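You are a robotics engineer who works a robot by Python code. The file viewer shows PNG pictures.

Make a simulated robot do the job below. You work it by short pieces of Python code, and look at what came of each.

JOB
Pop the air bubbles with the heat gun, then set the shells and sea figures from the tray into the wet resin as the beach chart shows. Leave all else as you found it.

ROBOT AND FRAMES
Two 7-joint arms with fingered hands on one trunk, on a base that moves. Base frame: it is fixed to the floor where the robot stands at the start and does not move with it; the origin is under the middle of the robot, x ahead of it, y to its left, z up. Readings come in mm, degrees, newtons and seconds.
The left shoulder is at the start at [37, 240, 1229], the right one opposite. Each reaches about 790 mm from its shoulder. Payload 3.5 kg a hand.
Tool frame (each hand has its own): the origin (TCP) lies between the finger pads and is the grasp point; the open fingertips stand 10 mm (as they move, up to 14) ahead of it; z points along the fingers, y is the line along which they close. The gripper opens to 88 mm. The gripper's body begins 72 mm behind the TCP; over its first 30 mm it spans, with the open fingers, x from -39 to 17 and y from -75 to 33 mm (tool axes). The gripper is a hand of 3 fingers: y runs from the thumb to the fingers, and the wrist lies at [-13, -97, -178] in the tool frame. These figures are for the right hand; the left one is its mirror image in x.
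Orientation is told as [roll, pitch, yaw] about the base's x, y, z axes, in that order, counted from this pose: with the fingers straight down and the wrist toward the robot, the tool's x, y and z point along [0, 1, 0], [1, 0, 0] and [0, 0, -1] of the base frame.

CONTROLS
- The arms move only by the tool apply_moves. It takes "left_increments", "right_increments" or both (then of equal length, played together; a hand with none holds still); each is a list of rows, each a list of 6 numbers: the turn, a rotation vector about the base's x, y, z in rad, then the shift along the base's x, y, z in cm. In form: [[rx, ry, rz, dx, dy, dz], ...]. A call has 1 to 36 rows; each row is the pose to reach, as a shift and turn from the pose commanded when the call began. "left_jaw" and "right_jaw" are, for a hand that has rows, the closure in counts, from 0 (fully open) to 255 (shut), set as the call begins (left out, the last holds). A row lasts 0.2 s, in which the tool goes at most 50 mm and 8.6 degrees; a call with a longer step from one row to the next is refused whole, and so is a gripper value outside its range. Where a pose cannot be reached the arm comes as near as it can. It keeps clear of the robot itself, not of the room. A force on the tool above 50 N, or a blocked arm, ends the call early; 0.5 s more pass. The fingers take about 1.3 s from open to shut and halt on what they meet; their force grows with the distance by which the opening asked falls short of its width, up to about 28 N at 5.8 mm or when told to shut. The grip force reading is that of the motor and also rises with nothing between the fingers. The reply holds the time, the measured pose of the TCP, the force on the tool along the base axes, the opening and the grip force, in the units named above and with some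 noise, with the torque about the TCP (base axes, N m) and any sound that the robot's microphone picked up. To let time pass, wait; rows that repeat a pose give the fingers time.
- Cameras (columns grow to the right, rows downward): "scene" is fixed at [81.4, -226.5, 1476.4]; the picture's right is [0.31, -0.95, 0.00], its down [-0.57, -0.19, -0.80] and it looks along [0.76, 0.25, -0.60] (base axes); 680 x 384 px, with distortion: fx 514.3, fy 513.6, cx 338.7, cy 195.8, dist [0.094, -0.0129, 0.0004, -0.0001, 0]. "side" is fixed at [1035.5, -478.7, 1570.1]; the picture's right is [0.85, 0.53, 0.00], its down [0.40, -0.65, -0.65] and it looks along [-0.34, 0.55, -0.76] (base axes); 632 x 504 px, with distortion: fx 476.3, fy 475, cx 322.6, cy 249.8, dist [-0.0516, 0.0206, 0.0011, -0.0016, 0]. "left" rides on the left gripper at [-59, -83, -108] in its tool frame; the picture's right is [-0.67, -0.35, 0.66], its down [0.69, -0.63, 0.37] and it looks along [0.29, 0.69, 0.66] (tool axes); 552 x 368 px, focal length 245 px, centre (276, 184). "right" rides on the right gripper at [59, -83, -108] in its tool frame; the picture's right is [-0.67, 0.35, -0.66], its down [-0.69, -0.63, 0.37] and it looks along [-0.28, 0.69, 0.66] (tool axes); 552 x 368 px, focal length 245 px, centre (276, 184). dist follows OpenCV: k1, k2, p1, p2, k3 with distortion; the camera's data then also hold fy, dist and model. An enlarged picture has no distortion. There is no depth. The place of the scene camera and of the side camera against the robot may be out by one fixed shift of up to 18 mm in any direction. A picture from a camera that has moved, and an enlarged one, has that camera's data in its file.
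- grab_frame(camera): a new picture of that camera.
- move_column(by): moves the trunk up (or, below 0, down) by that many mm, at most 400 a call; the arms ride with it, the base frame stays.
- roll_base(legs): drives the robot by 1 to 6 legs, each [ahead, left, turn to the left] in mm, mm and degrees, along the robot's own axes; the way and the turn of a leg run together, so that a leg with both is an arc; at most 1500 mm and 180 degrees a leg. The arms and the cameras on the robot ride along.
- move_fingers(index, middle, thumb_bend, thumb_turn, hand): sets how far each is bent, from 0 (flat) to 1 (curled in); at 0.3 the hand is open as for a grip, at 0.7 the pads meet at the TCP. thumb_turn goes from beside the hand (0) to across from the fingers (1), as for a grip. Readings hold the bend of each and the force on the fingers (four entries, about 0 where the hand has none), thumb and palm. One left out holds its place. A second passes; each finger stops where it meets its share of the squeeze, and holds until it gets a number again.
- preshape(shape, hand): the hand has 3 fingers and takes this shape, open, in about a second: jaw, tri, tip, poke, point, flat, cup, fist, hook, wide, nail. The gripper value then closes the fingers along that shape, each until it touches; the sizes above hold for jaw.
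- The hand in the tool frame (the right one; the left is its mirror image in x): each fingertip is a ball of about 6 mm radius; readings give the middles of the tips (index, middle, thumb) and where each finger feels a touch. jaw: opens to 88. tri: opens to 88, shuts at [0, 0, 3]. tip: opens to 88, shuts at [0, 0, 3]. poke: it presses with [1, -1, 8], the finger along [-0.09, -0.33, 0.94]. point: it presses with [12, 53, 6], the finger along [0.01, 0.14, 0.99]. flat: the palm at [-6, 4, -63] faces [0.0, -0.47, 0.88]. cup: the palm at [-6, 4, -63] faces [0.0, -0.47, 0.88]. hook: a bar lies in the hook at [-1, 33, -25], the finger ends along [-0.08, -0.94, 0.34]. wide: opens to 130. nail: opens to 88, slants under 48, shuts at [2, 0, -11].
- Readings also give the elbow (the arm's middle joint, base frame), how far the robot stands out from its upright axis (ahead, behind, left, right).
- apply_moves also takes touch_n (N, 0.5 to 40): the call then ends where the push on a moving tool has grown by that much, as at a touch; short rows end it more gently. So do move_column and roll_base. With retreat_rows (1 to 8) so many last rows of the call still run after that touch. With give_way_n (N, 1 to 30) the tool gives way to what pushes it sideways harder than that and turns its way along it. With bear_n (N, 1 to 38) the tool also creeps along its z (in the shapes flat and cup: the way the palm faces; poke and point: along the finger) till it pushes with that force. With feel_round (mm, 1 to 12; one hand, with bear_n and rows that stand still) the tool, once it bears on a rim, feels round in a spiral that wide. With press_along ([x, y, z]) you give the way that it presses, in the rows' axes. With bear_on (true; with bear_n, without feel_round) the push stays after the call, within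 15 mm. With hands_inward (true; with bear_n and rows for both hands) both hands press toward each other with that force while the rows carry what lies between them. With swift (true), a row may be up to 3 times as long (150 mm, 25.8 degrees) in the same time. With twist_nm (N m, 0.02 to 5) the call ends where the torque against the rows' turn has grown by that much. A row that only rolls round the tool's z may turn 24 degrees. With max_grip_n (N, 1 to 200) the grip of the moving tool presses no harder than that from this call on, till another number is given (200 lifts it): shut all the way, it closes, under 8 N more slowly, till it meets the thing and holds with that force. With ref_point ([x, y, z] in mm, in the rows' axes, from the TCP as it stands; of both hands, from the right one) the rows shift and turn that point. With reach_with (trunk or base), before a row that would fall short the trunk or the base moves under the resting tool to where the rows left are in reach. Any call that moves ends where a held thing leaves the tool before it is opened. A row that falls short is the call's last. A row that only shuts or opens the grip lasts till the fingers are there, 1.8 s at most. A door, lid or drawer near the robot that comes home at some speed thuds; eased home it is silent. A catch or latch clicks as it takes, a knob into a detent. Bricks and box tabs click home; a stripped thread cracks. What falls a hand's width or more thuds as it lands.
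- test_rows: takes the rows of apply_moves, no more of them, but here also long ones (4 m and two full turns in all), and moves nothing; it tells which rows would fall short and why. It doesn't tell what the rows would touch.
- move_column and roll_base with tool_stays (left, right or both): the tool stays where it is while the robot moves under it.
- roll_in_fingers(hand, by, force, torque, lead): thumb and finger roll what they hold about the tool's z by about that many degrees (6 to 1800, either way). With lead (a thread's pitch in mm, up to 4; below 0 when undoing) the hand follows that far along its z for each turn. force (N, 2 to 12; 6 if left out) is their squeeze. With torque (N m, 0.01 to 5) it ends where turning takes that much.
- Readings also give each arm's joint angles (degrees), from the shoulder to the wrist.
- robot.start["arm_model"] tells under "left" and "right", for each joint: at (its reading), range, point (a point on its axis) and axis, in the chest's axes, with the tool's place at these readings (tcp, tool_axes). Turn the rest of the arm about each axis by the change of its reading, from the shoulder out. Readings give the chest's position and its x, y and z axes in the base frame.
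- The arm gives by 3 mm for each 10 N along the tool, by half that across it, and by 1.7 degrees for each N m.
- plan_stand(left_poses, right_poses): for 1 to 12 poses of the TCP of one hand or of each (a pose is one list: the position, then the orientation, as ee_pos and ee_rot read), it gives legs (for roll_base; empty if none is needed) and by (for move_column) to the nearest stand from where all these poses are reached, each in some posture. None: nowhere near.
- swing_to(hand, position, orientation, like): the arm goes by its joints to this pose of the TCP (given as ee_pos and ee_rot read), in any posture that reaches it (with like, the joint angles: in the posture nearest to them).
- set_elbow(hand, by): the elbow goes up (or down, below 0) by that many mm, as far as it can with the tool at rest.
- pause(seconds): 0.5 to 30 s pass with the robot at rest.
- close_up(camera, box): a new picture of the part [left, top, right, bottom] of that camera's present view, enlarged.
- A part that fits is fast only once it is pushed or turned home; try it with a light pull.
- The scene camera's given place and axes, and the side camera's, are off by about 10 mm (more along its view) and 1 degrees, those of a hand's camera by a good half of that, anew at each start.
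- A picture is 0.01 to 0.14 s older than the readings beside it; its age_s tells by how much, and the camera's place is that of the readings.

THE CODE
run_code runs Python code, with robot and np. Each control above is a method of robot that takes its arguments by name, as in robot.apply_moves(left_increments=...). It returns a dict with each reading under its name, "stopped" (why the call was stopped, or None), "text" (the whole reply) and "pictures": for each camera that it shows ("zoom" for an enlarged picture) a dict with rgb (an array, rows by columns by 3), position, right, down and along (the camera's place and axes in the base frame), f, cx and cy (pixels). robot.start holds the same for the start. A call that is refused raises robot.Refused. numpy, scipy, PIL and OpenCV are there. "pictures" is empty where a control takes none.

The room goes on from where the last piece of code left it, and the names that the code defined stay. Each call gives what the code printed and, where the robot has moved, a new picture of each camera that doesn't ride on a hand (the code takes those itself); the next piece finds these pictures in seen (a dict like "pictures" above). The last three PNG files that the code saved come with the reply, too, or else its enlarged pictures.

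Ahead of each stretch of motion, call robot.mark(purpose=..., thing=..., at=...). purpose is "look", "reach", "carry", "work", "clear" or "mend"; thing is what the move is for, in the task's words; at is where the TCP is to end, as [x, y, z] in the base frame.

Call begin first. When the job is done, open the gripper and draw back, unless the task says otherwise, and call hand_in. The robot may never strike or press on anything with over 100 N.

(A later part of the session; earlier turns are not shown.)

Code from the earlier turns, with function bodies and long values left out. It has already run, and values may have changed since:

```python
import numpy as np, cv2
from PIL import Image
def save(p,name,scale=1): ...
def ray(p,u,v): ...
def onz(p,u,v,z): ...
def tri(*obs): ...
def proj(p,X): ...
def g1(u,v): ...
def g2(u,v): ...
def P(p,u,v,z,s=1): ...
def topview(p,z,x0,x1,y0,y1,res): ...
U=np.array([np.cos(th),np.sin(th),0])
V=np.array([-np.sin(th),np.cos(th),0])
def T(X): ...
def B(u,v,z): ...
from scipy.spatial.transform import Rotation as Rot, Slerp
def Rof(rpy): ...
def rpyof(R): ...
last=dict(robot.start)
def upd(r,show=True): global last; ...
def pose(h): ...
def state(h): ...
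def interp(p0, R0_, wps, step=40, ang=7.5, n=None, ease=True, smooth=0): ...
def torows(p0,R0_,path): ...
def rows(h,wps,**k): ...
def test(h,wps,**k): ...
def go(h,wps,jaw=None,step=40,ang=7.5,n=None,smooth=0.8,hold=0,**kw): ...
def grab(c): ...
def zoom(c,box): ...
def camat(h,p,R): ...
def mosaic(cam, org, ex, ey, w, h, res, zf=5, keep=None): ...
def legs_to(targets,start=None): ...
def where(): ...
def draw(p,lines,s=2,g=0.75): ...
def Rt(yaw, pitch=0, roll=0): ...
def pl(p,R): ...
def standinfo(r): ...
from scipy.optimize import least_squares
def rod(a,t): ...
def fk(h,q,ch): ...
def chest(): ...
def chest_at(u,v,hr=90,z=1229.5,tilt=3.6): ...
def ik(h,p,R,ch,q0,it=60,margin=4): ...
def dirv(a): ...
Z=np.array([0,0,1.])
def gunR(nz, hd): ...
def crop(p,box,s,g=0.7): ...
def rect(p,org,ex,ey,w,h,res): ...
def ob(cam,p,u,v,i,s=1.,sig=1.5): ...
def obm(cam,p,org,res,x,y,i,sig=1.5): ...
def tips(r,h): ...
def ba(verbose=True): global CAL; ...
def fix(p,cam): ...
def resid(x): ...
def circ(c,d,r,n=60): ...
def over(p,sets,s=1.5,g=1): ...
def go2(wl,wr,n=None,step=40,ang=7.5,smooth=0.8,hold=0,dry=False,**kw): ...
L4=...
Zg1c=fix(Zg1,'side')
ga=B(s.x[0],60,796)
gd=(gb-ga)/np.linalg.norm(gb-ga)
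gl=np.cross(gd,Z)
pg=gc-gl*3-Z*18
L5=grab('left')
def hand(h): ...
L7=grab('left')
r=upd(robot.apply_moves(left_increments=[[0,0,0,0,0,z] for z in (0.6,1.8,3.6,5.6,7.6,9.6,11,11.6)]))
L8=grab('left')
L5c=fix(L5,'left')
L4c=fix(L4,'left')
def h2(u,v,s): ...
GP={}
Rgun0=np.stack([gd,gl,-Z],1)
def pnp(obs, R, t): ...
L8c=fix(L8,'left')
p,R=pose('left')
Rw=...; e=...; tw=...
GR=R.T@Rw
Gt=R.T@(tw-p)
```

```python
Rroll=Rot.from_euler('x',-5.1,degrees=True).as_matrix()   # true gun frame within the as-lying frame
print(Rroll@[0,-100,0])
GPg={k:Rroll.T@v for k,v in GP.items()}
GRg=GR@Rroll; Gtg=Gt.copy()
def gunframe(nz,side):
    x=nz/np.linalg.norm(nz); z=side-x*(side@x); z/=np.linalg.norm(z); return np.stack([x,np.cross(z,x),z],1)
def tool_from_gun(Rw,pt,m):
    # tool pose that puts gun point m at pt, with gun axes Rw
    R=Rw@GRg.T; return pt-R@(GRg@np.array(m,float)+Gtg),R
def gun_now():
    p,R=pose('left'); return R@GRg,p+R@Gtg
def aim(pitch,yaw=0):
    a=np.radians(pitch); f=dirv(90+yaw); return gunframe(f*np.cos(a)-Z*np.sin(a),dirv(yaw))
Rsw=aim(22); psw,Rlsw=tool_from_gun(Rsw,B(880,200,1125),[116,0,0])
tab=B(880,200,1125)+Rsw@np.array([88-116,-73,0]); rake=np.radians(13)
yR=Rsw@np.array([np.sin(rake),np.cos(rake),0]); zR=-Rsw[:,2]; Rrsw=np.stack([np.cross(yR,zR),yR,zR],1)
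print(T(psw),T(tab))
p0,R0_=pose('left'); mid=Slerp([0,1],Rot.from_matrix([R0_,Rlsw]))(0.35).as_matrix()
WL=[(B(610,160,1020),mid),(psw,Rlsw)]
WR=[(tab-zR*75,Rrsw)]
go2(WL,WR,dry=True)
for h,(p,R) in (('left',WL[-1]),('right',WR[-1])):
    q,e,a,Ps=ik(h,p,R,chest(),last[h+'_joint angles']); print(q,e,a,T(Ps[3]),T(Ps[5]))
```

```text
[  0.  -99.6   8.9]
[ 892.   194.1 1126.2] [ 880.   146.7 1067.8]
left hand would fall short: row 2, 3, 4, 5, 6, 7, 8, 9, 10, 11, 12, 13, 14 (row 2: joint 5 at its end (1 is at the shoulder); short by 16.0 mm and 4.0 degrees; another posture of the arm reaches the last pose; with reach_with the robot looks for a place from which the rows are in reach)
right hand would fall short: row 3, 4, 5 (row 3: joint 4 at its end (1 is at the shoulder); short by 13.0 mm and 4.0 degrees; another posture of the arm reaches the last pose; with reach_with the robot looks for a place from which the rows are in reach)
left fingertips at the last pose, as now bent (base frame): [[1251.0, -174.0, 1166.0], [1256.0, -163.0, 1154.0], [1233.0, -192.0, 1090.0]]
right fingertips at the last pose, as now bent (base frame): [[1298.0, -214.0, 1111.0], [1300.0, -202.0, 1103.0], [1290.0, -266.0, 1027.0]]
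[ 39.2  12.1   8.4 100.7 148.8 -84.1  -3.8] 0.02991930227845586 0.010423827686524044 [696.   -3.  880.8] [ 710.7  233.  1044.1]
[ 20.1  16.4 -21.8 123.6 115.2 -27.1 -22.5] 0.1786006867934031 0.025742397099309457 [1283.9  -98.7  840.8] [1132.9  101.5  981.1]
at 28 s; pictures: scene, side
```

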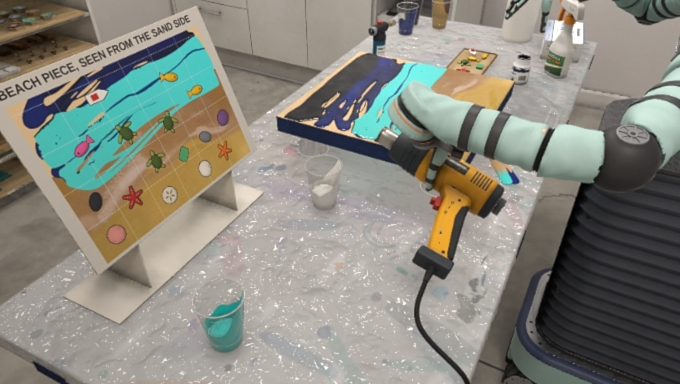

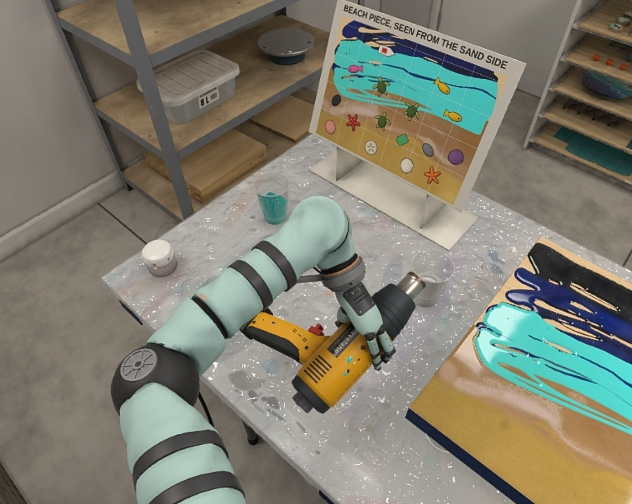

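```python
def ok(h,wps,**k):
    t=robot.test_rows(**{h+'_increments':rows(h,wps,**k)})['text']; return t.startswith('every row'),t.split('\n')[0][:150]
def swcfg(u,v,z,pitch,yaw):
    Rsw=aim(pitch,yaw); g=B(u,v,z); psw,Rl=tool_from_gun(Rsw,g,[116,0,0]); tab=g+Rsw@np.array([88-116,-73,0])
    yR=Rsw@np.array([np.sin(rake),np.cos(rake),0]); zR=-Rsw[:,2]; return psw,Rl,tab,np.stack([np.cross(yR,zR),yR,zR],1)
for yaw in (0,15,30):
  for pitch in (20,40,55):
    psw,Rl,tab,Rr=swcfg(900,230,1130,pitch,yaw)
    mid=Slerp([0,1],Rot.from_matrix([R0_,Rl]))(0.35).as_matrix()
    a=ok('left',[(B(640,190,1010),mid),(psw,Rl)]); b=ok('right',[(tab-Rr[:,2]*75,Rr)])
    print(yaw,pitch,a[1],'|',b[1])
```

```text
0 20 left hand would fall short: row 2, 3, 4, 5, 6, 7, 8, 9, 10, 11, 12, 13 (row 2: joint 5 at its end (1 is at the shoulder); short by 16.0 mm and 3.0 deg | every row is in reach
0 40 left hand would fall short: row 2, 3, 4, 5, 6, 7, 8, 9, 10, 11, 12, 13, 14 (row 2: joint 5 at its end (1 is at the shoulder); short by 14.0 mm and 3.0 | every row is in reach
0 55 left hand would fall short: row 2, 3, 4, 5, 6, 7, 8, 9, 10, 11, 12, 13, 14, 15 (row 2: joint 5 at its end (1 is at the shoulder); short by 11.0 mm and | every row is in reach
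15 20 left hand would fall short: row 2, 3, 4, 5, 6, 7, 8, 9, 10, 11, 12, 13 (row 2: joint 5 at its end (1 is at the shoulder); short by 8.0 mm and 2.0 degr | every row is in reach
15 40 left hand would fall short: row 2, 3, 4, 5, 6, 7, 8, 9, 10, 11, 12, 13, 14, 15 (row 2: joint 5 at its end (1 is at the shoulder); short by 4.0 mm and  | every row is in reach
15 55 left hand would fall short: row 2, 3, 4, 5, 6, 7, 8, 9, 10, 11, 12, 13, 14, 15, 16 (row 2: joint 5 at its end (1 is at the shoulder); short by 4.0 mm  | every row is in reach
30 20 left hand would fall short: row 3, 4, 5, 6, 7 (row 3: joint 5 at its end (1 is at the shoulder); short by 22.0 mm and 5.0 degrees; another posture of  | every row is in reach
30 40 left hand would fall short: row 3, 4, 5, 6, 7, 8, 9 (row 3: joint 5 at its end (1 is at the shoulder); short by 25.0 mm and 6.0 degrees; another postu | every row is in reach
30 55 left hand would fall short: row 3, 4, 5, 6, 7, 8, 9, 10, 11 (row 3: joint 5 at its end (1 is at the shoulder); short by 19.0 mm and 5.0 degrees; anoth | every row is in reach
at 28 s; pictures: scene, side
```

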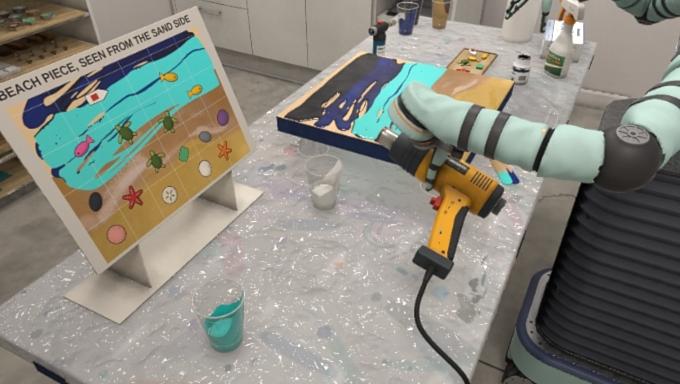

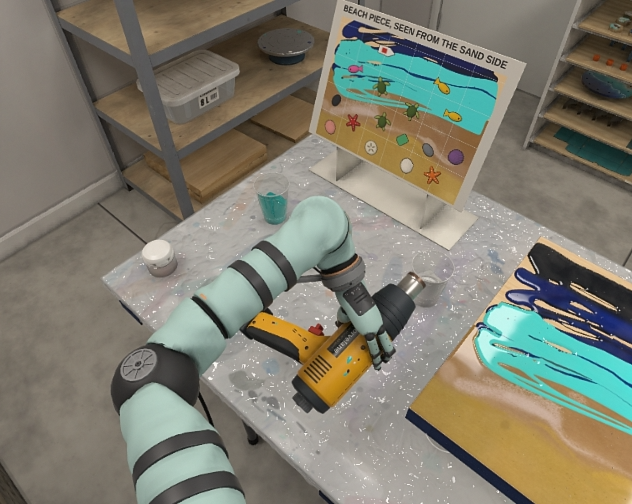

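```python
print(last['left_joint angles'],T(last['left_elbow']))
for yaw,pitch in ((0,30),(15,30),(25,30),(25,45)):
    psw,Rl,tab,Rr=swcfg(900,230,1130,pitch,yaw)
    for (mu,mv,mz) in ((700,190,1020),(760,230,1040)):
      for my in (20,35):
        mid=Rot.from_euler('z',my,degrees=True).as_matrix()@Slerp([0,1],Rot.from_matrix([R0_,Rl]))(0.25).as_matrix()
        a=ok('left',[(B(mu,mv,mz),mid),(psw,Rl)]); print(yaw,pitch,mu,my,a[1][:130])
```

```text
[29.7, 79.3, -14.3, 80.8, 156.7, -116.4, -52.3] [ 455.1  -93.  1077.5]
0 30 700 20 every row is in reach
0 30 700 35 every row is in reach
0 30 760 20 every row is in reach
0 30 760 35 every row is in reach
15 30 700 20 every row is in reach
15 30 700 35 every row is in reach
15 30 760 20 every row is in reach
15 30 760 35 every row is in reach
25 30 700 20 every row is in reach
25 30 700 35 every row is in reach
25 30 760 20 every row is in reach
25 30 760 35 every row is in reach
25 45 700 20 every row is in reach
25 45 700 35 every row is in reach
25 45 760 20 every row is in reach
25 45 760 35 every row is in reach
at 28 s; pictures: scene, side
```

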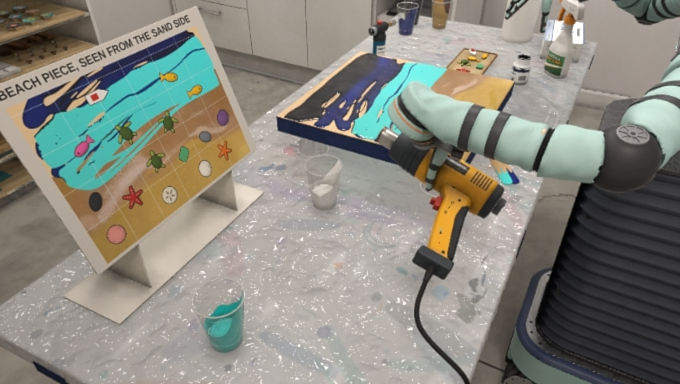

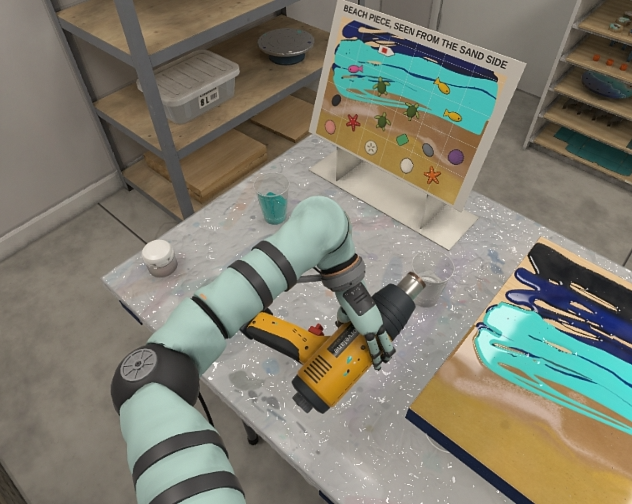

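```python
psw,Rl,tab,Rr=swcfg(900,220,1130,25,8)
mid=Rot.from_euler('z',20,degrees=True).as_matrix()@Slerp([0,1],Rot.from_matrix([R0_,Rl]))(0.3).as_matrix()
WL=[(B(690,165,1025),mid),(psw,Rl)]; WR=[(tab-Rr[:,2]*80,Rr)]
print(ok('left',WL,step=30,ang=6),ok('right',WR,n=20))
if ok('left',WL,step=30,ang=6)[0] and ok('right',WR,n=20)[0]:
    robot.mark(purpose='carry',thing='heat gun (right hand to its switch)',at=[float(x) for x in psw])
    upd(robot.preshape(shape='tip',hand='right'))
    r=go2(WL,WR,step=30,ang=6,smooth=1.5,right_jaw=190); hand('left'); hand('right')
    L9=grab('left'); R9=grab('right'); save(L9,'l.png',2); save(R9,'r.png',2)
```

```text
(True, 'every row is in reach') (True, 'every row is in reach')
t 29.2 stopped None
t 33.5 stopped None
left {'ee_pos': [1264.9, -161.7, 1131.2], 'ee_rot': [-80.7, -65.3, 59.3], 'wrist_force': [-0.2, 0.3, -6.9], 'torque': [0.51, -0.01, -0.03], 'width': 71.1, 'grasp_force': 28.1, 'joint angles': [39.0, 24.5, -4.0, 103.8, 148.7, -59.7, -19.3], 'elbow': [962.4, -331.4, 898.2]}
right {'ee_pos': [1334.5, -215.0, 1076.4], 'ee_rot': [90.1, -52.1, 88.2], 'wrist_force': [0.8, 0.3, -0.1], 'torque': [0.01, -0.02, 0.0], 'width': 20.6, 'grasp_force': 0.1, 'joint angles': [24.1, 11.4, -8.8, 116.9, 122.3, -49.1, -7.1], 'elbow': [1558.0, -512.3, 841.9]}
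{'ee_pos': [1264.9, -161.7, 1131.2], 'wrist_force': [-0.2, 0.3, -6.9], 'mean force': [4.01, -1.76, 6.87], 'torque': [0.51, -0.01, -0.03], 'width': 71.1, 'grasp_force': 28.1, 'bend': [0.35, 0.43, 0.36, 0.99], 'finger forces': [21.7, 13.6, 0.1, 0.1, 38.2, 0.1], 'fingertips': [[-3.6, 43.2, 3.8], [10.2, 33.5, 5.3], [0.6, -41.4, 3.9]], 'touch': [[-5.7, 33.1, -21.9], [9.3, 31.9, 4.3], [-0.3, -36.7, -19.0]]}
{'ee_pos': [1334.5, -215.0, 1076.4], 'wrist_force': [0.8, 0.3, -0.1], 'mean force': [-0.15, 0.04, 0.17], 'torque': [0.01, -0.02, 0.0], 'width': 20.6, 'grasp_force': 0.1, 'bend': [0.59, 0.93, 0.61, 1.0], 'finger forces': [0.0, 0.1, 0.0, 0.0, 0.1, 0.0], 'fingertips': [[-0.5, 16.6, 3.9], [-7.3, -3.4, -38.8], [-0.5, -18.4, 2.9]], 'touch': None}
at 35 s; pictures: scene, side, l.png, r.png
```

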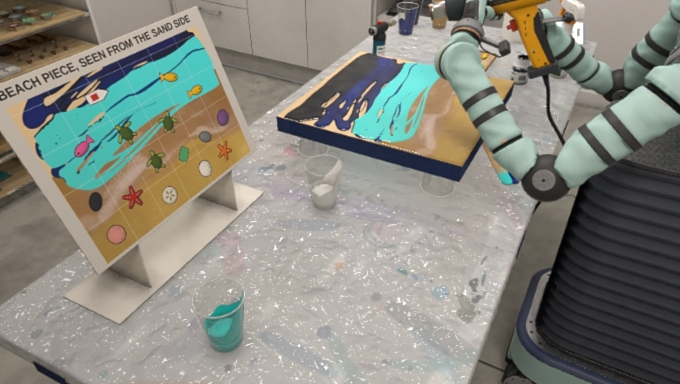

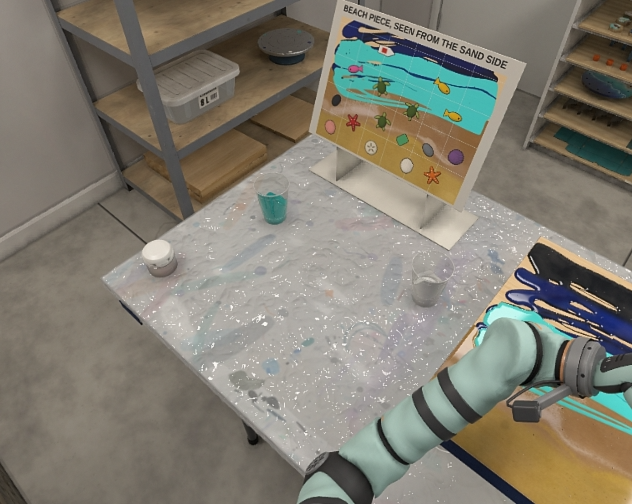

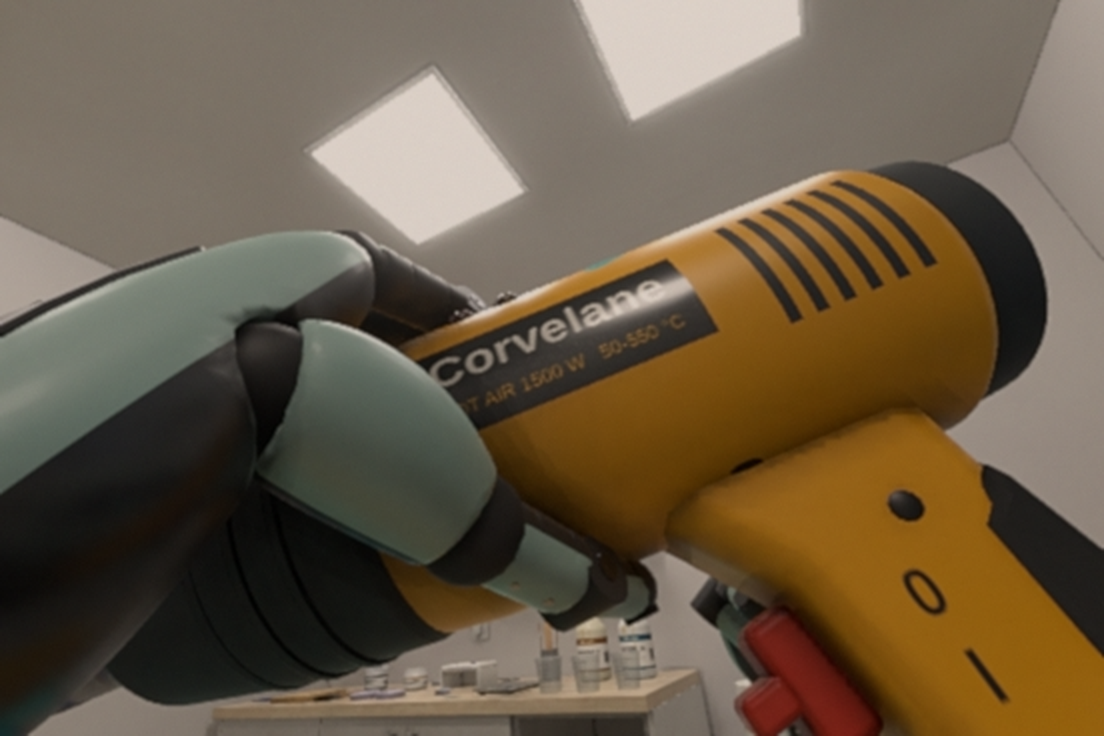

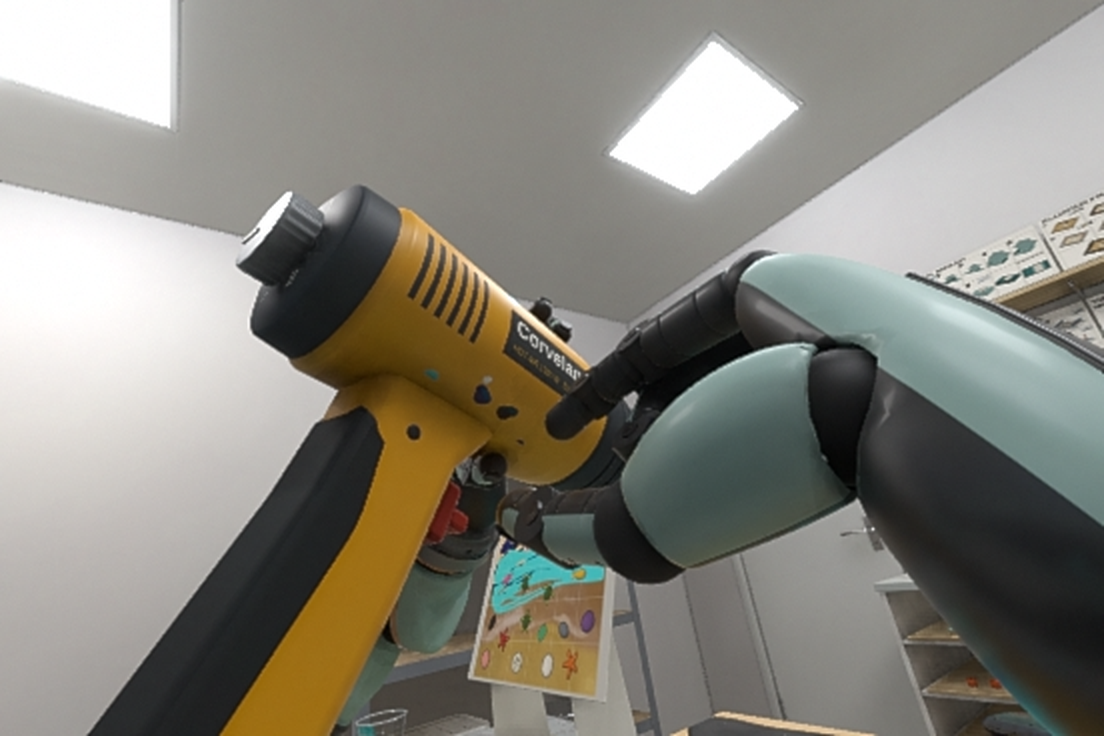

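```python
def gunpose(Lp,marks,s=2,setit=True):
    global GRg,Gtg
    Lc=fix(Lp,'left'); p,R=pose('left'); Rw,tw=gun_now()
    Rw,tw,e=pnp([(Lc,*h2(*uv,s),GPg[k]) for k,uv in marks],Rw,tw)
    a,b=R.T@Rw,R.T@(tw-p); print('err',round(e,2),'gun in tool',np.degrees(Rot.from_matrix(a).as_rotvec()),b,'axis116',a@[116,0,0]+b)
    if setit: GRg,Gtg=a,b
    return Rw,tw
Rw,tw=gunpose(L9,[('scr',(906,505)),('O',(924,591)),('I',(986,675)),('lab1',(669,260)),('lab2',(718,332)),('v1a',(796,320)),('v1b',(719,230)),('v6a',(930,263)),('v6b',(836,183))])
print('nozzle dir',Rw[:,0]@U,Rw[:,0]@V,Rw[2,0],'side',Rw[:,2]@U,Rw[:,2]@V,Rw[2,2])
def G(m): return Rw@np.array(m,float)+tw
def boxpts(c,ax,hw):
    out=[]
    for i in range(3):
        j,k=(i+1)%3,(i+2)%3
        for a in (-1,1):
            for b in (-1,1):
                for t in np.linspace(-1,1,8): out.append(c+ax[:,i]*hw[i]*t+ax[:,j]*hw[j]*a+ax[:,k]*hw[k]*b)
    return np.array(out)
Rk=Rot.from_euler('z',-13,degrees=True).as_matrix()
def swsets(c=(88,-73,0)): return [(boxpts(G(c),Rw@Rk,(4,3,6)),(0,255,0)),(boxpts(G(np.array(c)-Rk[:,0]*8.5),Rw@Rk,(4.5,11,9)),(0,200,255)),(G([49.6,-53.6,9.3]),(255,0,0))]
ZR=zoom('right',[180,190,300,300]); ZL=zoom('left',[320,250,490,368])
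Image.fromarray(over(fix(ZR,'right'),swsets(),2,0.6)).save('a.png'); Image.fromarray(over(fix(ZL,'left'),swsets(),2,0.6)).save('b.png')
a=zoom('scene',[440,0,680,220]); Image.fromarray(over(a,[],1.8,0.7)).save('c.png')
print({k:v for k,v in GPg.items() if k in ('scr','O')})
```

```text
err 0.5 gun in tool [-10.   29.6   5.2] [-94.   -4.8  43.9] axis116 [  6.5  -0.  -13.9]
nozzle dir -0.3337518603813174 0.898295212924103 -0.28578909379059486 side 0.9425378821453423 0.3229015685462456 -0.08577247665391866
{'scr': array([ 49.6, -51.2, -18.2]), 'O': array([ 56.8, -64.3, -18.1])}
at 36 s; pictures: a.png, b.png, c.png
```

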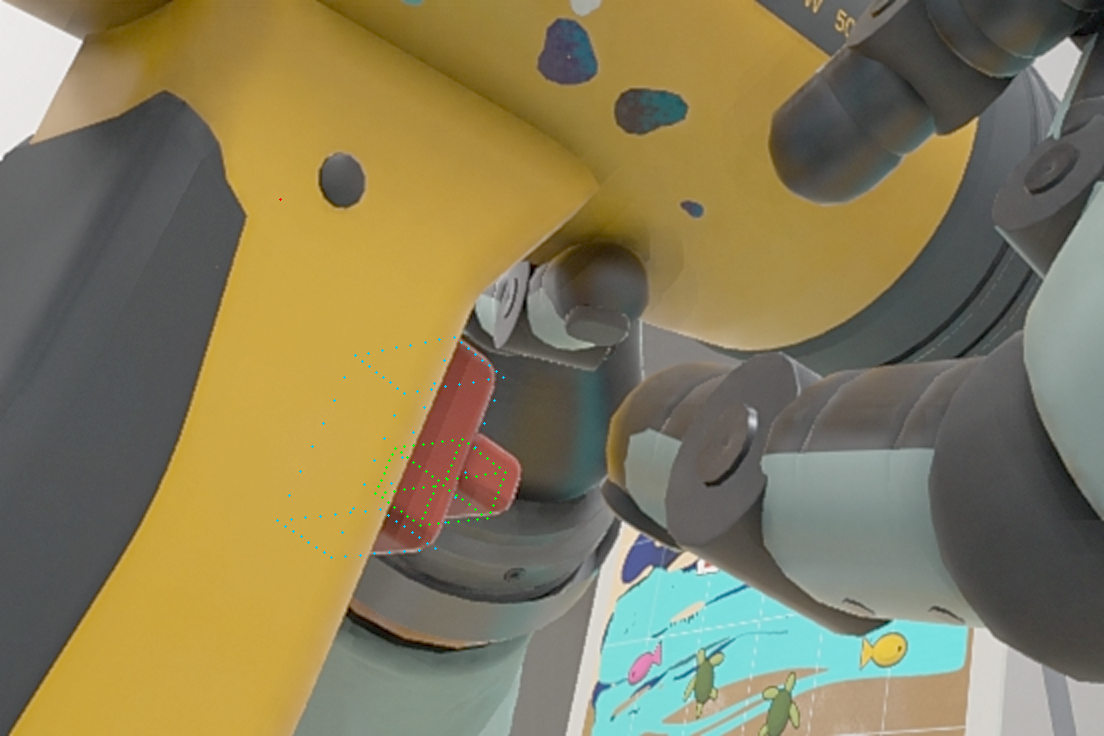

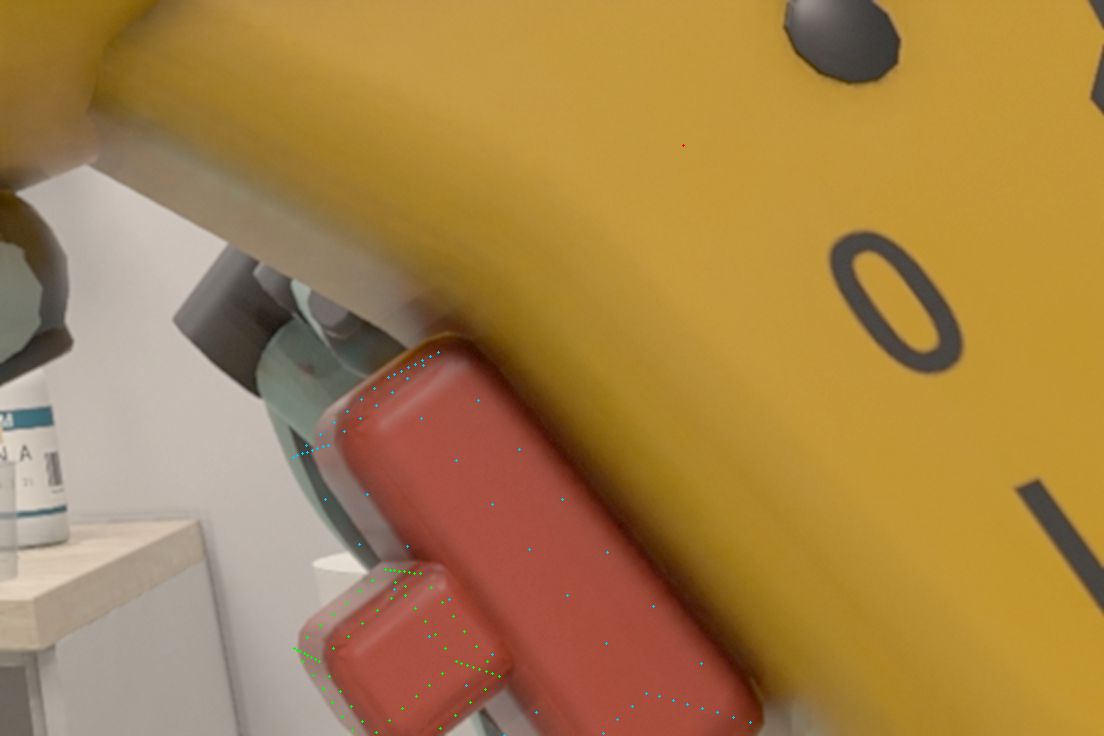

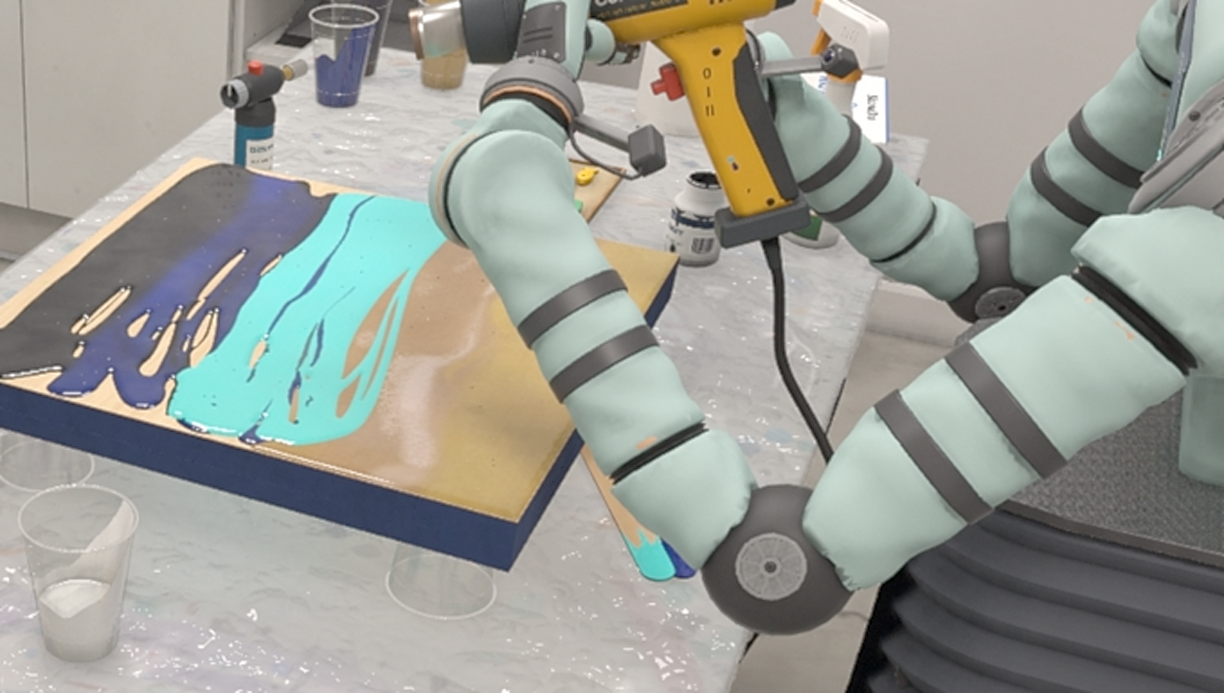

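```python
pr,Rr0=pose('right'); R9c=fix(R9,'right'); pl_,Rl0=pose('left')
def onplane(p,u,v,pt,n):
    o,d=ray(p,u,v); return o+d*((pt-o)@n)/(d@n)
LK={}
for k,uv,xx in [('tip',(565,420),0),('dip',(598,386),1),('pip',(636,358),3),('knu',(755,275),8),('ttip',(512,512),0),('tip2',(540,522),1),('tmid',(620,520),1),('tbase',(800,420),3)]:
    X=onplane(R9c,*h2(*uv,2),pr+Rr0[:,0]*xx,Rr0[:,0]); LK[k]=Rr0.T@(X-pr); print(k,LK[k])
LT=[Rw.T@(pl_+Rl0@np.array(t)-tw) for t in ([0.6,-41.4,3.9],[0,-43,-18],[0,-38,-48])]; print('left thumb in gun frame',LT)
def swpose(tipG,tilt):
    # right hand pose with the index tip centre at tipG (gun frame)
    y=Rk[:,1]; z=np.array([0,0,-1.]); Rg_=np.stack([np.cross(y,z),y,z],1); Rg_=Rot.from_rotvec(Rk[:,0]*np.radians(tilt)).as_matrix()@Rg_
    R=Rw@Rg_; return G(tipG)-R@np.array(last['right_fingertips'][0]),R
tabG=np.array([88.7,-72.5,0]); tipG=tabG+Rk[:,1]*11.5+Rk[:,0]*2.3+np.array([0,0,2.])
for tilt in (0,20,30):
    p,R=swpose(tipG,tilt); print(tilt,ok('right',[(p-R[:,2]*35,R),(p,R)]))
    for k in LK:
        g=Rw.T@(p+R@LK[k]-tw); print('   ',k,g,'above handle face',round((g-tabG)@Rk[:,0]+13,1),'to left thumb',round(min(np.linalg.norm(g-t) for t in LT),1),'to axis',round(np.hypot(g[1],g[2]),1))
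```

```text
tip [-0.  12.4 -2.3]
dip [  1.   21.2 -13.7]
pip [  3.   22.8 -29.6]
knu [  8.   23.9 -68.3]
ttip [ -0.  -20.1   3.1]
tip2 [  1.  -27.1 -13.3]
tmid [  1.  -31.7 -39.4]
tbase [  3.  -21.7 -75.3]
left thumb in gun frame [array([100.3, -42.4,   4.6]), array([110.7, -40.8, -14.8]), array([125.8, -31.6, -39.5])]
0 (True, 'every row is in reach')
    tip [ 92.1 -65.8   8.2] above handle face 14.8 to left thumb 25.1 to axis 66.3
    dip [ 93.1 -57.   19.6] above handle face 13.8 to left thumb 22.2 to axis 60.3
    pip [ 91.5 -55.   35.5] above handle face 11.8 to left thumb 34.6 to axis 65.5
    knu [ 86.9 -52.8  74.2] above handle face 6.8 to left thumb 71.7 to axis 91.0
    ttip [ 84.8 -97.5   2.8] above handle face 14.8 to left thumb 57.2 to axis 97.5
    tip2 [  82.2 -104.1   19.2] above handle face 13.8 to left thumb 65.9 to axis 105.8
    tmid [  81.2 -108.6   45.3] above handle face 13.8 to left thumb 80.0 to axis 117.6
    tbase [ 81.5 -98.3  81.2] above handle face 11.8 to left thumb 96.7 to axis 127.5
20 (True, 'every row is in reach')
    tip [ 91.7 -67.6   6.4] above handle face 14.8 to left thumb 26.7 to axis 67.9
    dip [ 91.7 -63.2  20.1] above handle face 13.8 to left thumb 27.3 to axis 66.3
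    pip [ 88.8 -66.6  35.6] above handle face 11.8 to left thumb 41.0 to axis 75.5
    knu [ 81.2 -77.3  72.3] above handle face 6.8 to left thumb 78.6 to axis 105.8
    ttip [ 85.2 -95.6  -9.8] above handle face 14.8 to left thumb 57.1 to axis 96.1
    tip2 [  81.5 -107.2    3.2] above handle face 13.8 to left thumb 67.5 to axis 107.3
    tmid [  78.5 -120.2   26.2] above handle face 13.8 to left thumb 83.6 to axis 123.0
    tbase [  75.9 -122.5   63.3] above handle face 11.8 to left thumb 102.3 to axis 137.9
30 (False, "right hand would fall short: row 6, 7 (row 6: the arm would meet the robot's body; short by 13.0 mm and 1.0 degrees; another posture of the arm reache")
    tip [ 91.5 -68.3   5.2] above handle face 14.8 to left thumb 27.3 to axis 68.5
    dip [ 91.  -66.2  19.5] above handle face 13.8 to left thumb 29.6 to axis 69.0
    pip [ 87.5 -72.2  34.1] above handle face 11.8 to left thumb 43.8 to axis 79.8
    knu [ 78.6 -88.9  68.2] above handle face 6.8 to left thumb 81.8 to axis 112.0
    ttip [ 85.8 -93.1 -15.6] above handle face 14.8 to left thumb 56.5 to axis 94.4
    tip2 [  81.6 -106.7   -5. ] above handle face 13.8 to left thumb 67.7 to axis 106.8
    tmid [  77.8 -123.4   15.4] above handle face 13.8 to left thumb 84.7 to axis 124.3
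    tbase [  73.8 -131.9   51.5] above handle face 11.8 to left thumb 104.5 to axis 141.6
at 36 s; pictures: scene, side
```

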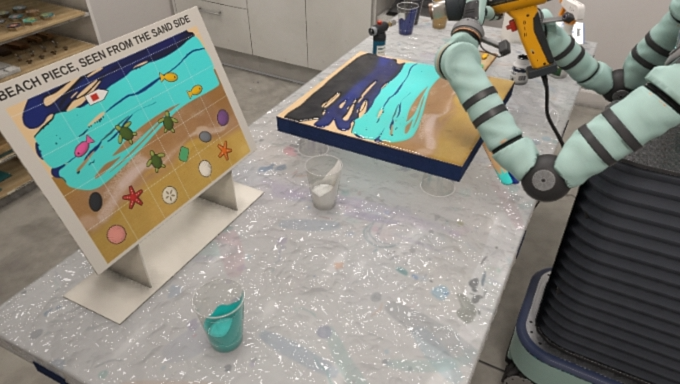

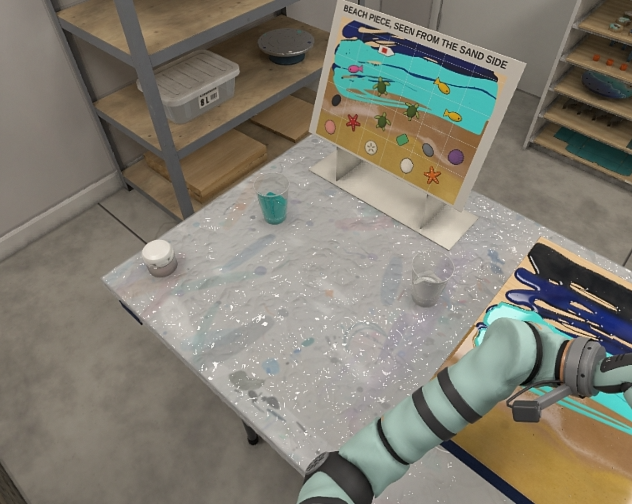

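```python
tipG=tabG+Rk[:,1]*12.5+Rk[:,0]*3.3+np.array([0,0,1.5])
p,R=swpose(tipG,10); print(ok('right',[(p-R[:,2]*35,R),(p,R)]))
robot.mark(purpose='reach',thing='heat gun switch',at=[float(x) for x in p])
go('right',[(p-R[:,2]*35,R),(p,R)],step=16,ang=5); hand('right'); hand('left')
pr,Rr0=pose('right'); Rw,tw=gun_now()
def ball(c,p,r=6): 
    d=c-p['position']; return circ(c,d/np.linalg.norm(d),r)
ZR=zoom('right',[190,160,350,290]); ZL=zoom('left',[290,240,490,368])
for z,c,n in ((ZR,'right','a.png'),(ZL,'left','b.png')):
    zc=fix(z,c); Image.fromarray(over(zc,swsets(tabG)+[(ball(t,zc),(255,0,0)) for t in tips(last,'right')[::2]],2,0.6)).save(n)
```

```text
(True, 'every row is in reach')
t 37.8 stopped None
right {'ee_pos': [1256.2, -197.7, 1060.9], 'ee_rot': [115.7, -56.7, 72.0], 'wrist_force': [-0.9, 0.2, -0.6], 'torque': [-0.01, -0.01, 0.01], 'width': 20.6, 'grasp_force': 0.0, 'joint angles': [27.6, -1.9, -17.1, 97.7, 146.9, -54.2, -40.1], 'elbow': [1488.8, -490.5, 841.8]}
{'ee_pos': [1256.2, -197.7, 1060.9], 'wrist_force': [-0.9, 0.2, -0.6], 'mean force': [-0.15, 0.04, 0.17], 'torque': [-0.01, -0.01, 0.01], 'width': 20.6, 'grasp_force': 0.0, 'bend': [0.59, 0.93, 0.61, 1.0], 'finger forces': [0.0, 0.0, 0.0, 0.0, 0.0, 0.0], 'fingertips': [[-0.5, 16.6, 3.9], [-7.3, -3.4, -38.8], [-0.5, -18.4, 2.9]], 'touch': None}
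{'ee_pos': [1265.1, -161.4, 1130.7], 'wrist_force': [0.1, 0.0, -6.8], 'mean force': [4.01, -1.76, 6.87], 'torque': [0.44, 0.03, -0.08], 'width': 71.0, 'grasp_force': 27.9, 'bend': [0.37, 0.43, 0.36, 0.99], 'finger forces': [18.3, 12.8, 0.0, 0.0, 35.7, 0.0], 'fingertips': [[-3.2, 41.6, 4.9], [9.9, 35.2, 4.6], [1.3, -40.9, 3.1]], 'touch': [[-4.7, 33.9, -21.0], [9.8, 32.6, 4.1], [-0.2, -37.8, -19.5]]}
at 38 s; pictures: scene, side, a.png, b.png
```

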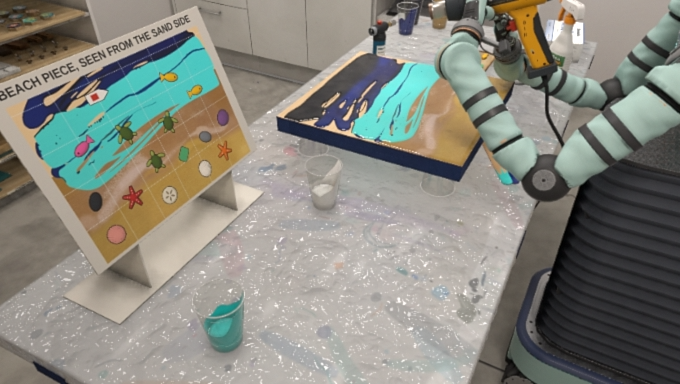

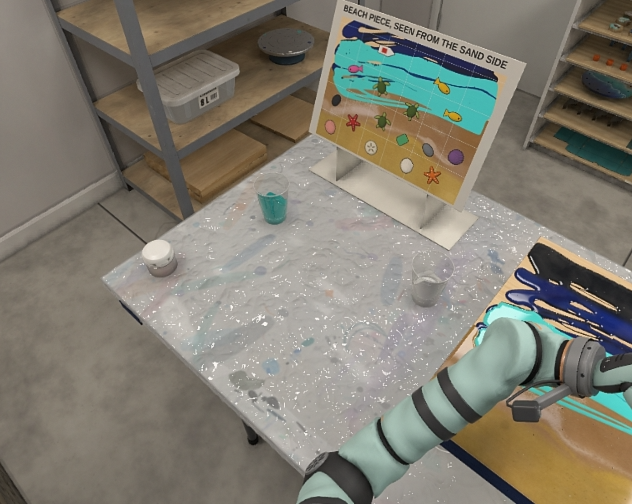

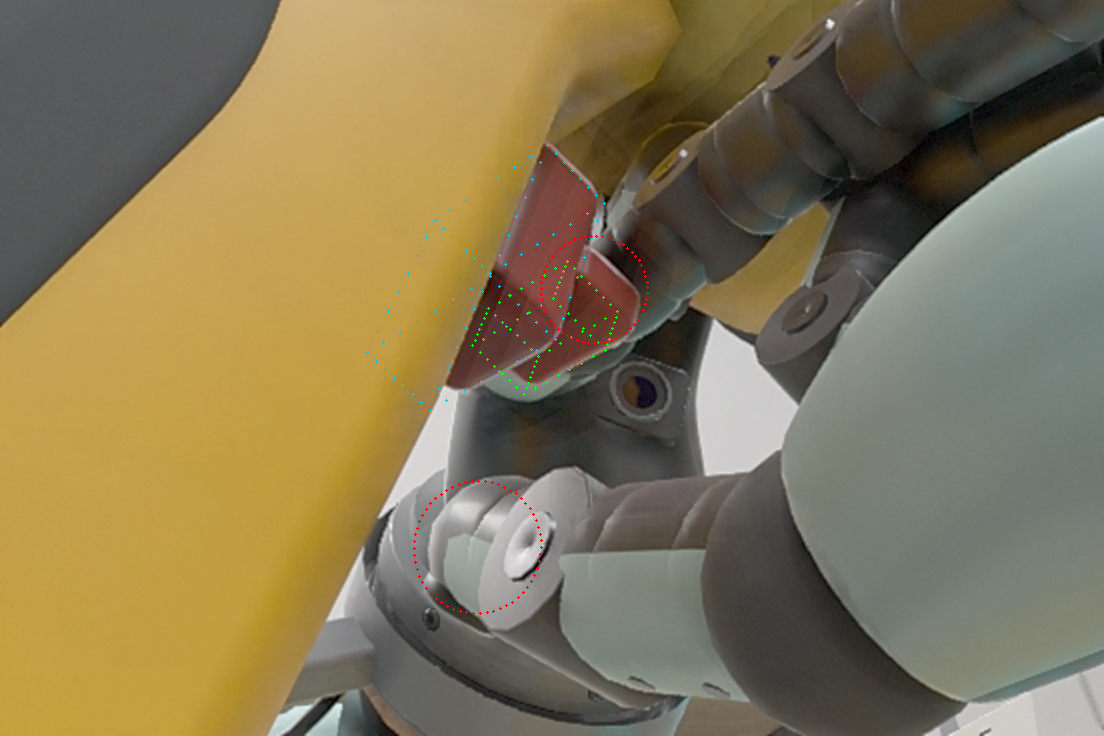

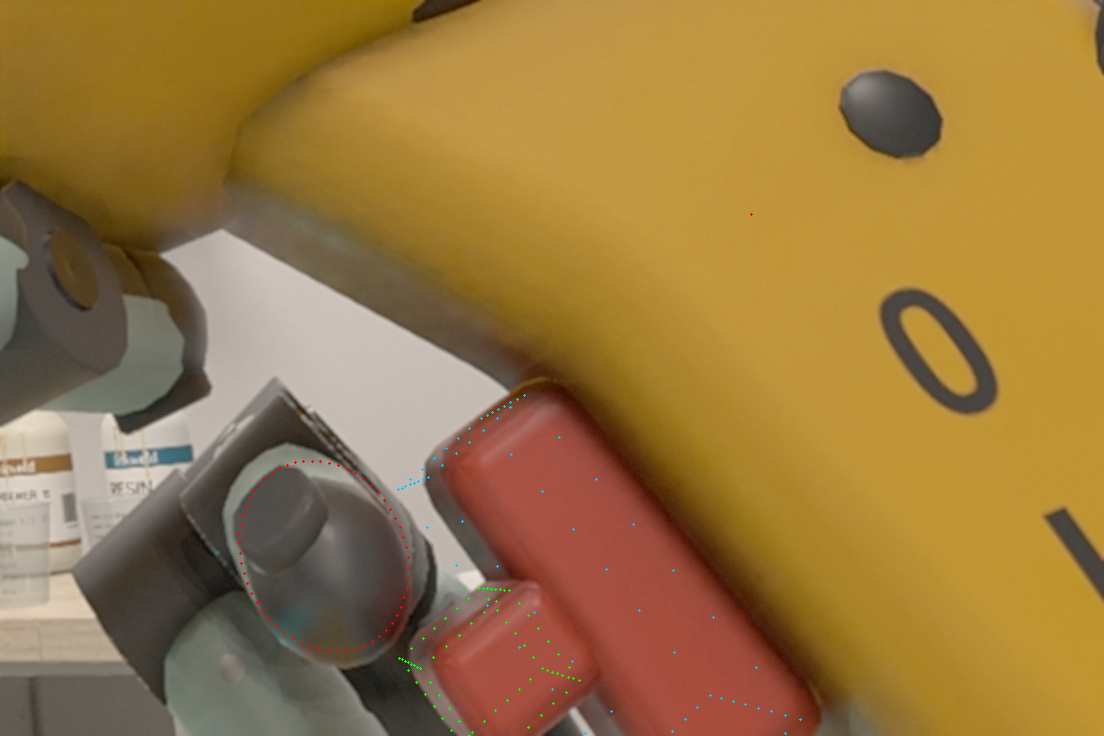

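```python
ZC=871.
def spot(u,v,d=100,pitch=85,yaw=0):
    Rw_=aim(pitch,yaw); return tool_from_gun(Rw_,B(u,v,ZC),[247+d,0,0])
pr,Rr0=pose('right')
park=(B(1270,170,1010),Rt(40,-12))
print(ok('right',[(pr-Rr0[:,2]*60,Rr0),park]))
print('wrist in gun frame',GRg.T@(np.array([13,-97,-178])-Gtg))
lanes=[spot(620,195,yaw=15),spot(870,195,yaw=10),spot(1120,195,yaw=5),spot(1120,250,yaw=5),spot(620,250,yaw=10),spot(620,305,yaw=10),spot(1120,305,yaw=5),spot(1120,360,yaw=5),spot(620,360,yaw=10),spot(620,415,pitch=80,yaw=10),spot(1120,415,pitch=80,yaw=10)]
p0,R0_=pose('left'); print(robot.test_rows(left_increments=torows(p0,R0_,lanes))['text'][:300])
q=last['left_joint angles']
for p,R in lanes:
    q,e,a,Ps=ik('left',p,R,chest(),q); print(q,round(e),T(Ps[3]),T(Ps[5]),'stub',T(p+R@(GRg@[18,-230,0]+Gtg)))
```

```text
(True, 'every row is in reach')
wrist in gun frame [ 199.4  -72.5 -155.5]
left hand would fall short: row 4, 5, 6, 7, 8, 9, 10, 11 (row 4: the arm would meet the other arm; short by 33.0 mm and 0.0 degrees; another posture of the arm reaches the last pose; with reach_with the robot looks for a place from which the rows are in reach)
left fingertips at the last pose, as no
[  1.2  42.8  26.1 112.7 160.  -50.5  41.8] 0 [ 523.1 -192.7  906.1] [ 491.9   72.5 1012.1] stub [ 686.7  -54.  1178.7]
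[ 19.9  46.1 -19.6 133.  121.5   1.2  36.2] 0 [534.2 -98.8 911.7] [ 731.7   84.3 1012.1] stub [ 914.8  -58.9 1178.7]
[ 57.1  21.3 -59.  112.8 118.   35.1  13. ] 0 [696.7  63.  939.1] [ 972.6   96.8 1012.1] stub [1142.5  -61.8 1178.7]
[ 58.2  19.5 -53.4 102.2 114.1  24.4  25.1] 0 [706.4  67.9 943.2] [ 972.5  151.6 1012.2] stub [1142.5   -6.8 1178.7]
[ 15.   42.   22.1  99.  158.2 -60.7  47.6] 0 [ 532.  -123.1  905.8] [ 481.7  139.1 1012.1] stub [ 664.8   -3.9 1178.7]
[ 25.5  42.2  17.1  87.  157.7 -63.3  45.7] 0 [539.6 -71.4 919. ] [ 481.8  194.2 1012.1] stub [ 664.8   51.1 1178.7]
[ 59.6  15.6 -46.9  89.5  95.4  13.5  49.4] 0 [727.2  72.3 946.4] [ 972.6  206.6 1012.3] stub [1142.5   48.2 1178.7]
[ 71.1  18.4 -55.8  74.5  70.2  22.9  82.9] 0 [732.  104.9 999.6] [ 972.6  261.6 1012.2] stub [1142.5  103.2 1178.7]
[ 61.1  79.1 -68.8  73.5  28.7  72.5 133.7] 0 [ 476.4  -21.4 1108.8] [ 481.8  249.2 1012.2] stub [ 664.8  106.1 1178.7]
[ 65.2  69.2 -68.9  57.8  21.7  78.8 133.6] 0 [ 505.5   18.2 1087.9] [ 483.9  292.2 1004.2] stub [ 669.3  135.7 1155.1]
[ 73.9  12.9 -54.   60.8  54.5  28.1  90.2] 0 [ 764.   107.4 1006.8] [ 983.8  292.5 1004.2] stub [1169.3  135.7 1155.1]
at 38 s; pictures: scene, side
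```

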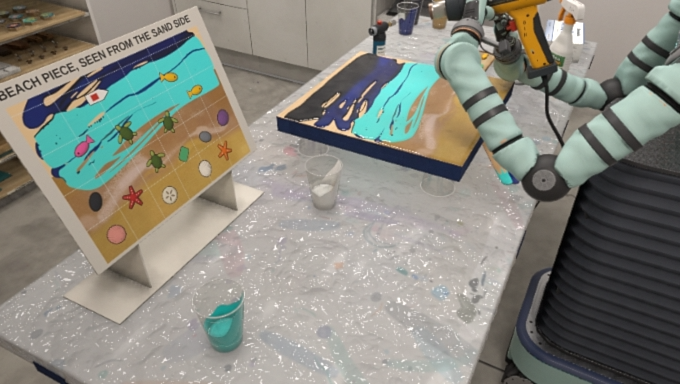

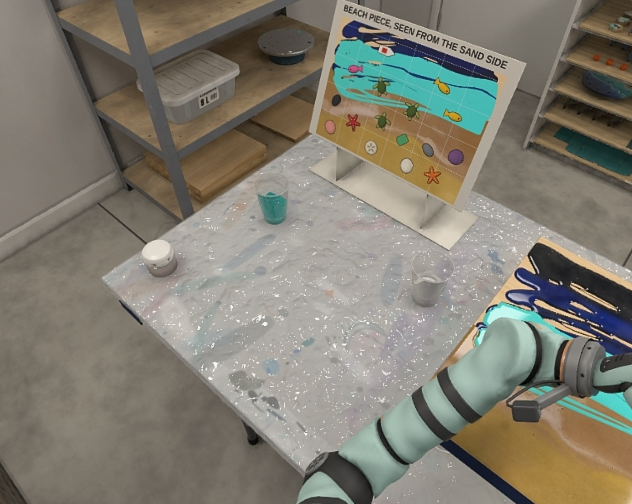

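```python
Rw,tw=gun_now(); sx,sy=Rw@Rk[:,0],Rw@Rk[:,1]; pr,Rr0=pose('right')
robot.mark(purpose='work',thing='heat gun switch',at=[float(x) for x in pr-sx*2.3-sy*15.7])
rw=[[0,0,0]+[float(x) for x in (-sx*a-sy*b)/10] for a,b in ((2.3,1.5),(2.3,5),(2.3,9),(2.3,12.5),(2.3,15.7))]
r=upd(robot.apply_moves(right_increments=rw)); hand('right'); hand('left'); print([l for l in r['text'].split('\n') if not l.startswith(('left_','right_'))])
L10=grab('left'); save(L10,'l.png',2); a=zoom('scene',[470,0,590,68]); save(a,'a.png',1.5)
```

```text
t 39.3 stopped None
{'ee_pos': [1256.8, -206.3, 1049.3], 'wrist_force': [0.0, 1.7, 1.7], 'mean force': [-0.15, 0.04, 0.17], 'torque': [0.02, -0.02, 0.02], 'width': 24.1, 'grasp_force': 0.2, 'bend': [0.57, 0.93, 0.6, 1.0], 'finger forces': [2.4, 0.0, 0.1, 0.1, 0.1, 0.0], 'fingertips': [[0.1, 18.6, 3.4], [-7.3, -3.4, -38.8], [-0.5, -18.4, 2.9]], 'touch': [[0.4, 14.9, 2.5], None, None]}
{'ee_pos': [1263.8, -160.0, 1131.5], 'wrist_force': [0.0, -2.0, -9.4], 'mean force': [4.01, -1.76, 6.87], 'torque': [0.46, 0.0, -0.07], 'width': 71.0, 'grasp_force': 27.7, 'bend': [0.37, 0.43, 0.36, 0.99], 'finger forces': [16.7, 12.8, 0.0, 0.0, 36.1, 0.0], 'fingertips': [[-3.2, 41.6, 4.9], [10.4, 33.4, 5.5], [2.1, -41.8, 3.5]], 'touch': [[-4.2, 32.7, -20.6], [10.3, 32.2, 3.6], [0.9, -37.0, -19.6]]}
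['t: 39.3', "right joints allow a turn about the tool's z of: [180.0, -40.0]", 'trunk travel left (down, up): [-205.0, 250.0]', 'robot x, y, heading: [1254.2, -630.2, 80.5]', 'stands out: [534.0, 259.0, 405.0, 301.0]', 'chest position: [1254.8, -607.1, 1126.3]', 'chest axes: [[0.1662, 0.9717, -0.1677], [-0.9857, 0.1685, -0.0008], [0.0275, 0.1654, 0.9858]]', 'heard: click']
at 39 s; pictures: scene, side, l.png, a.png
```

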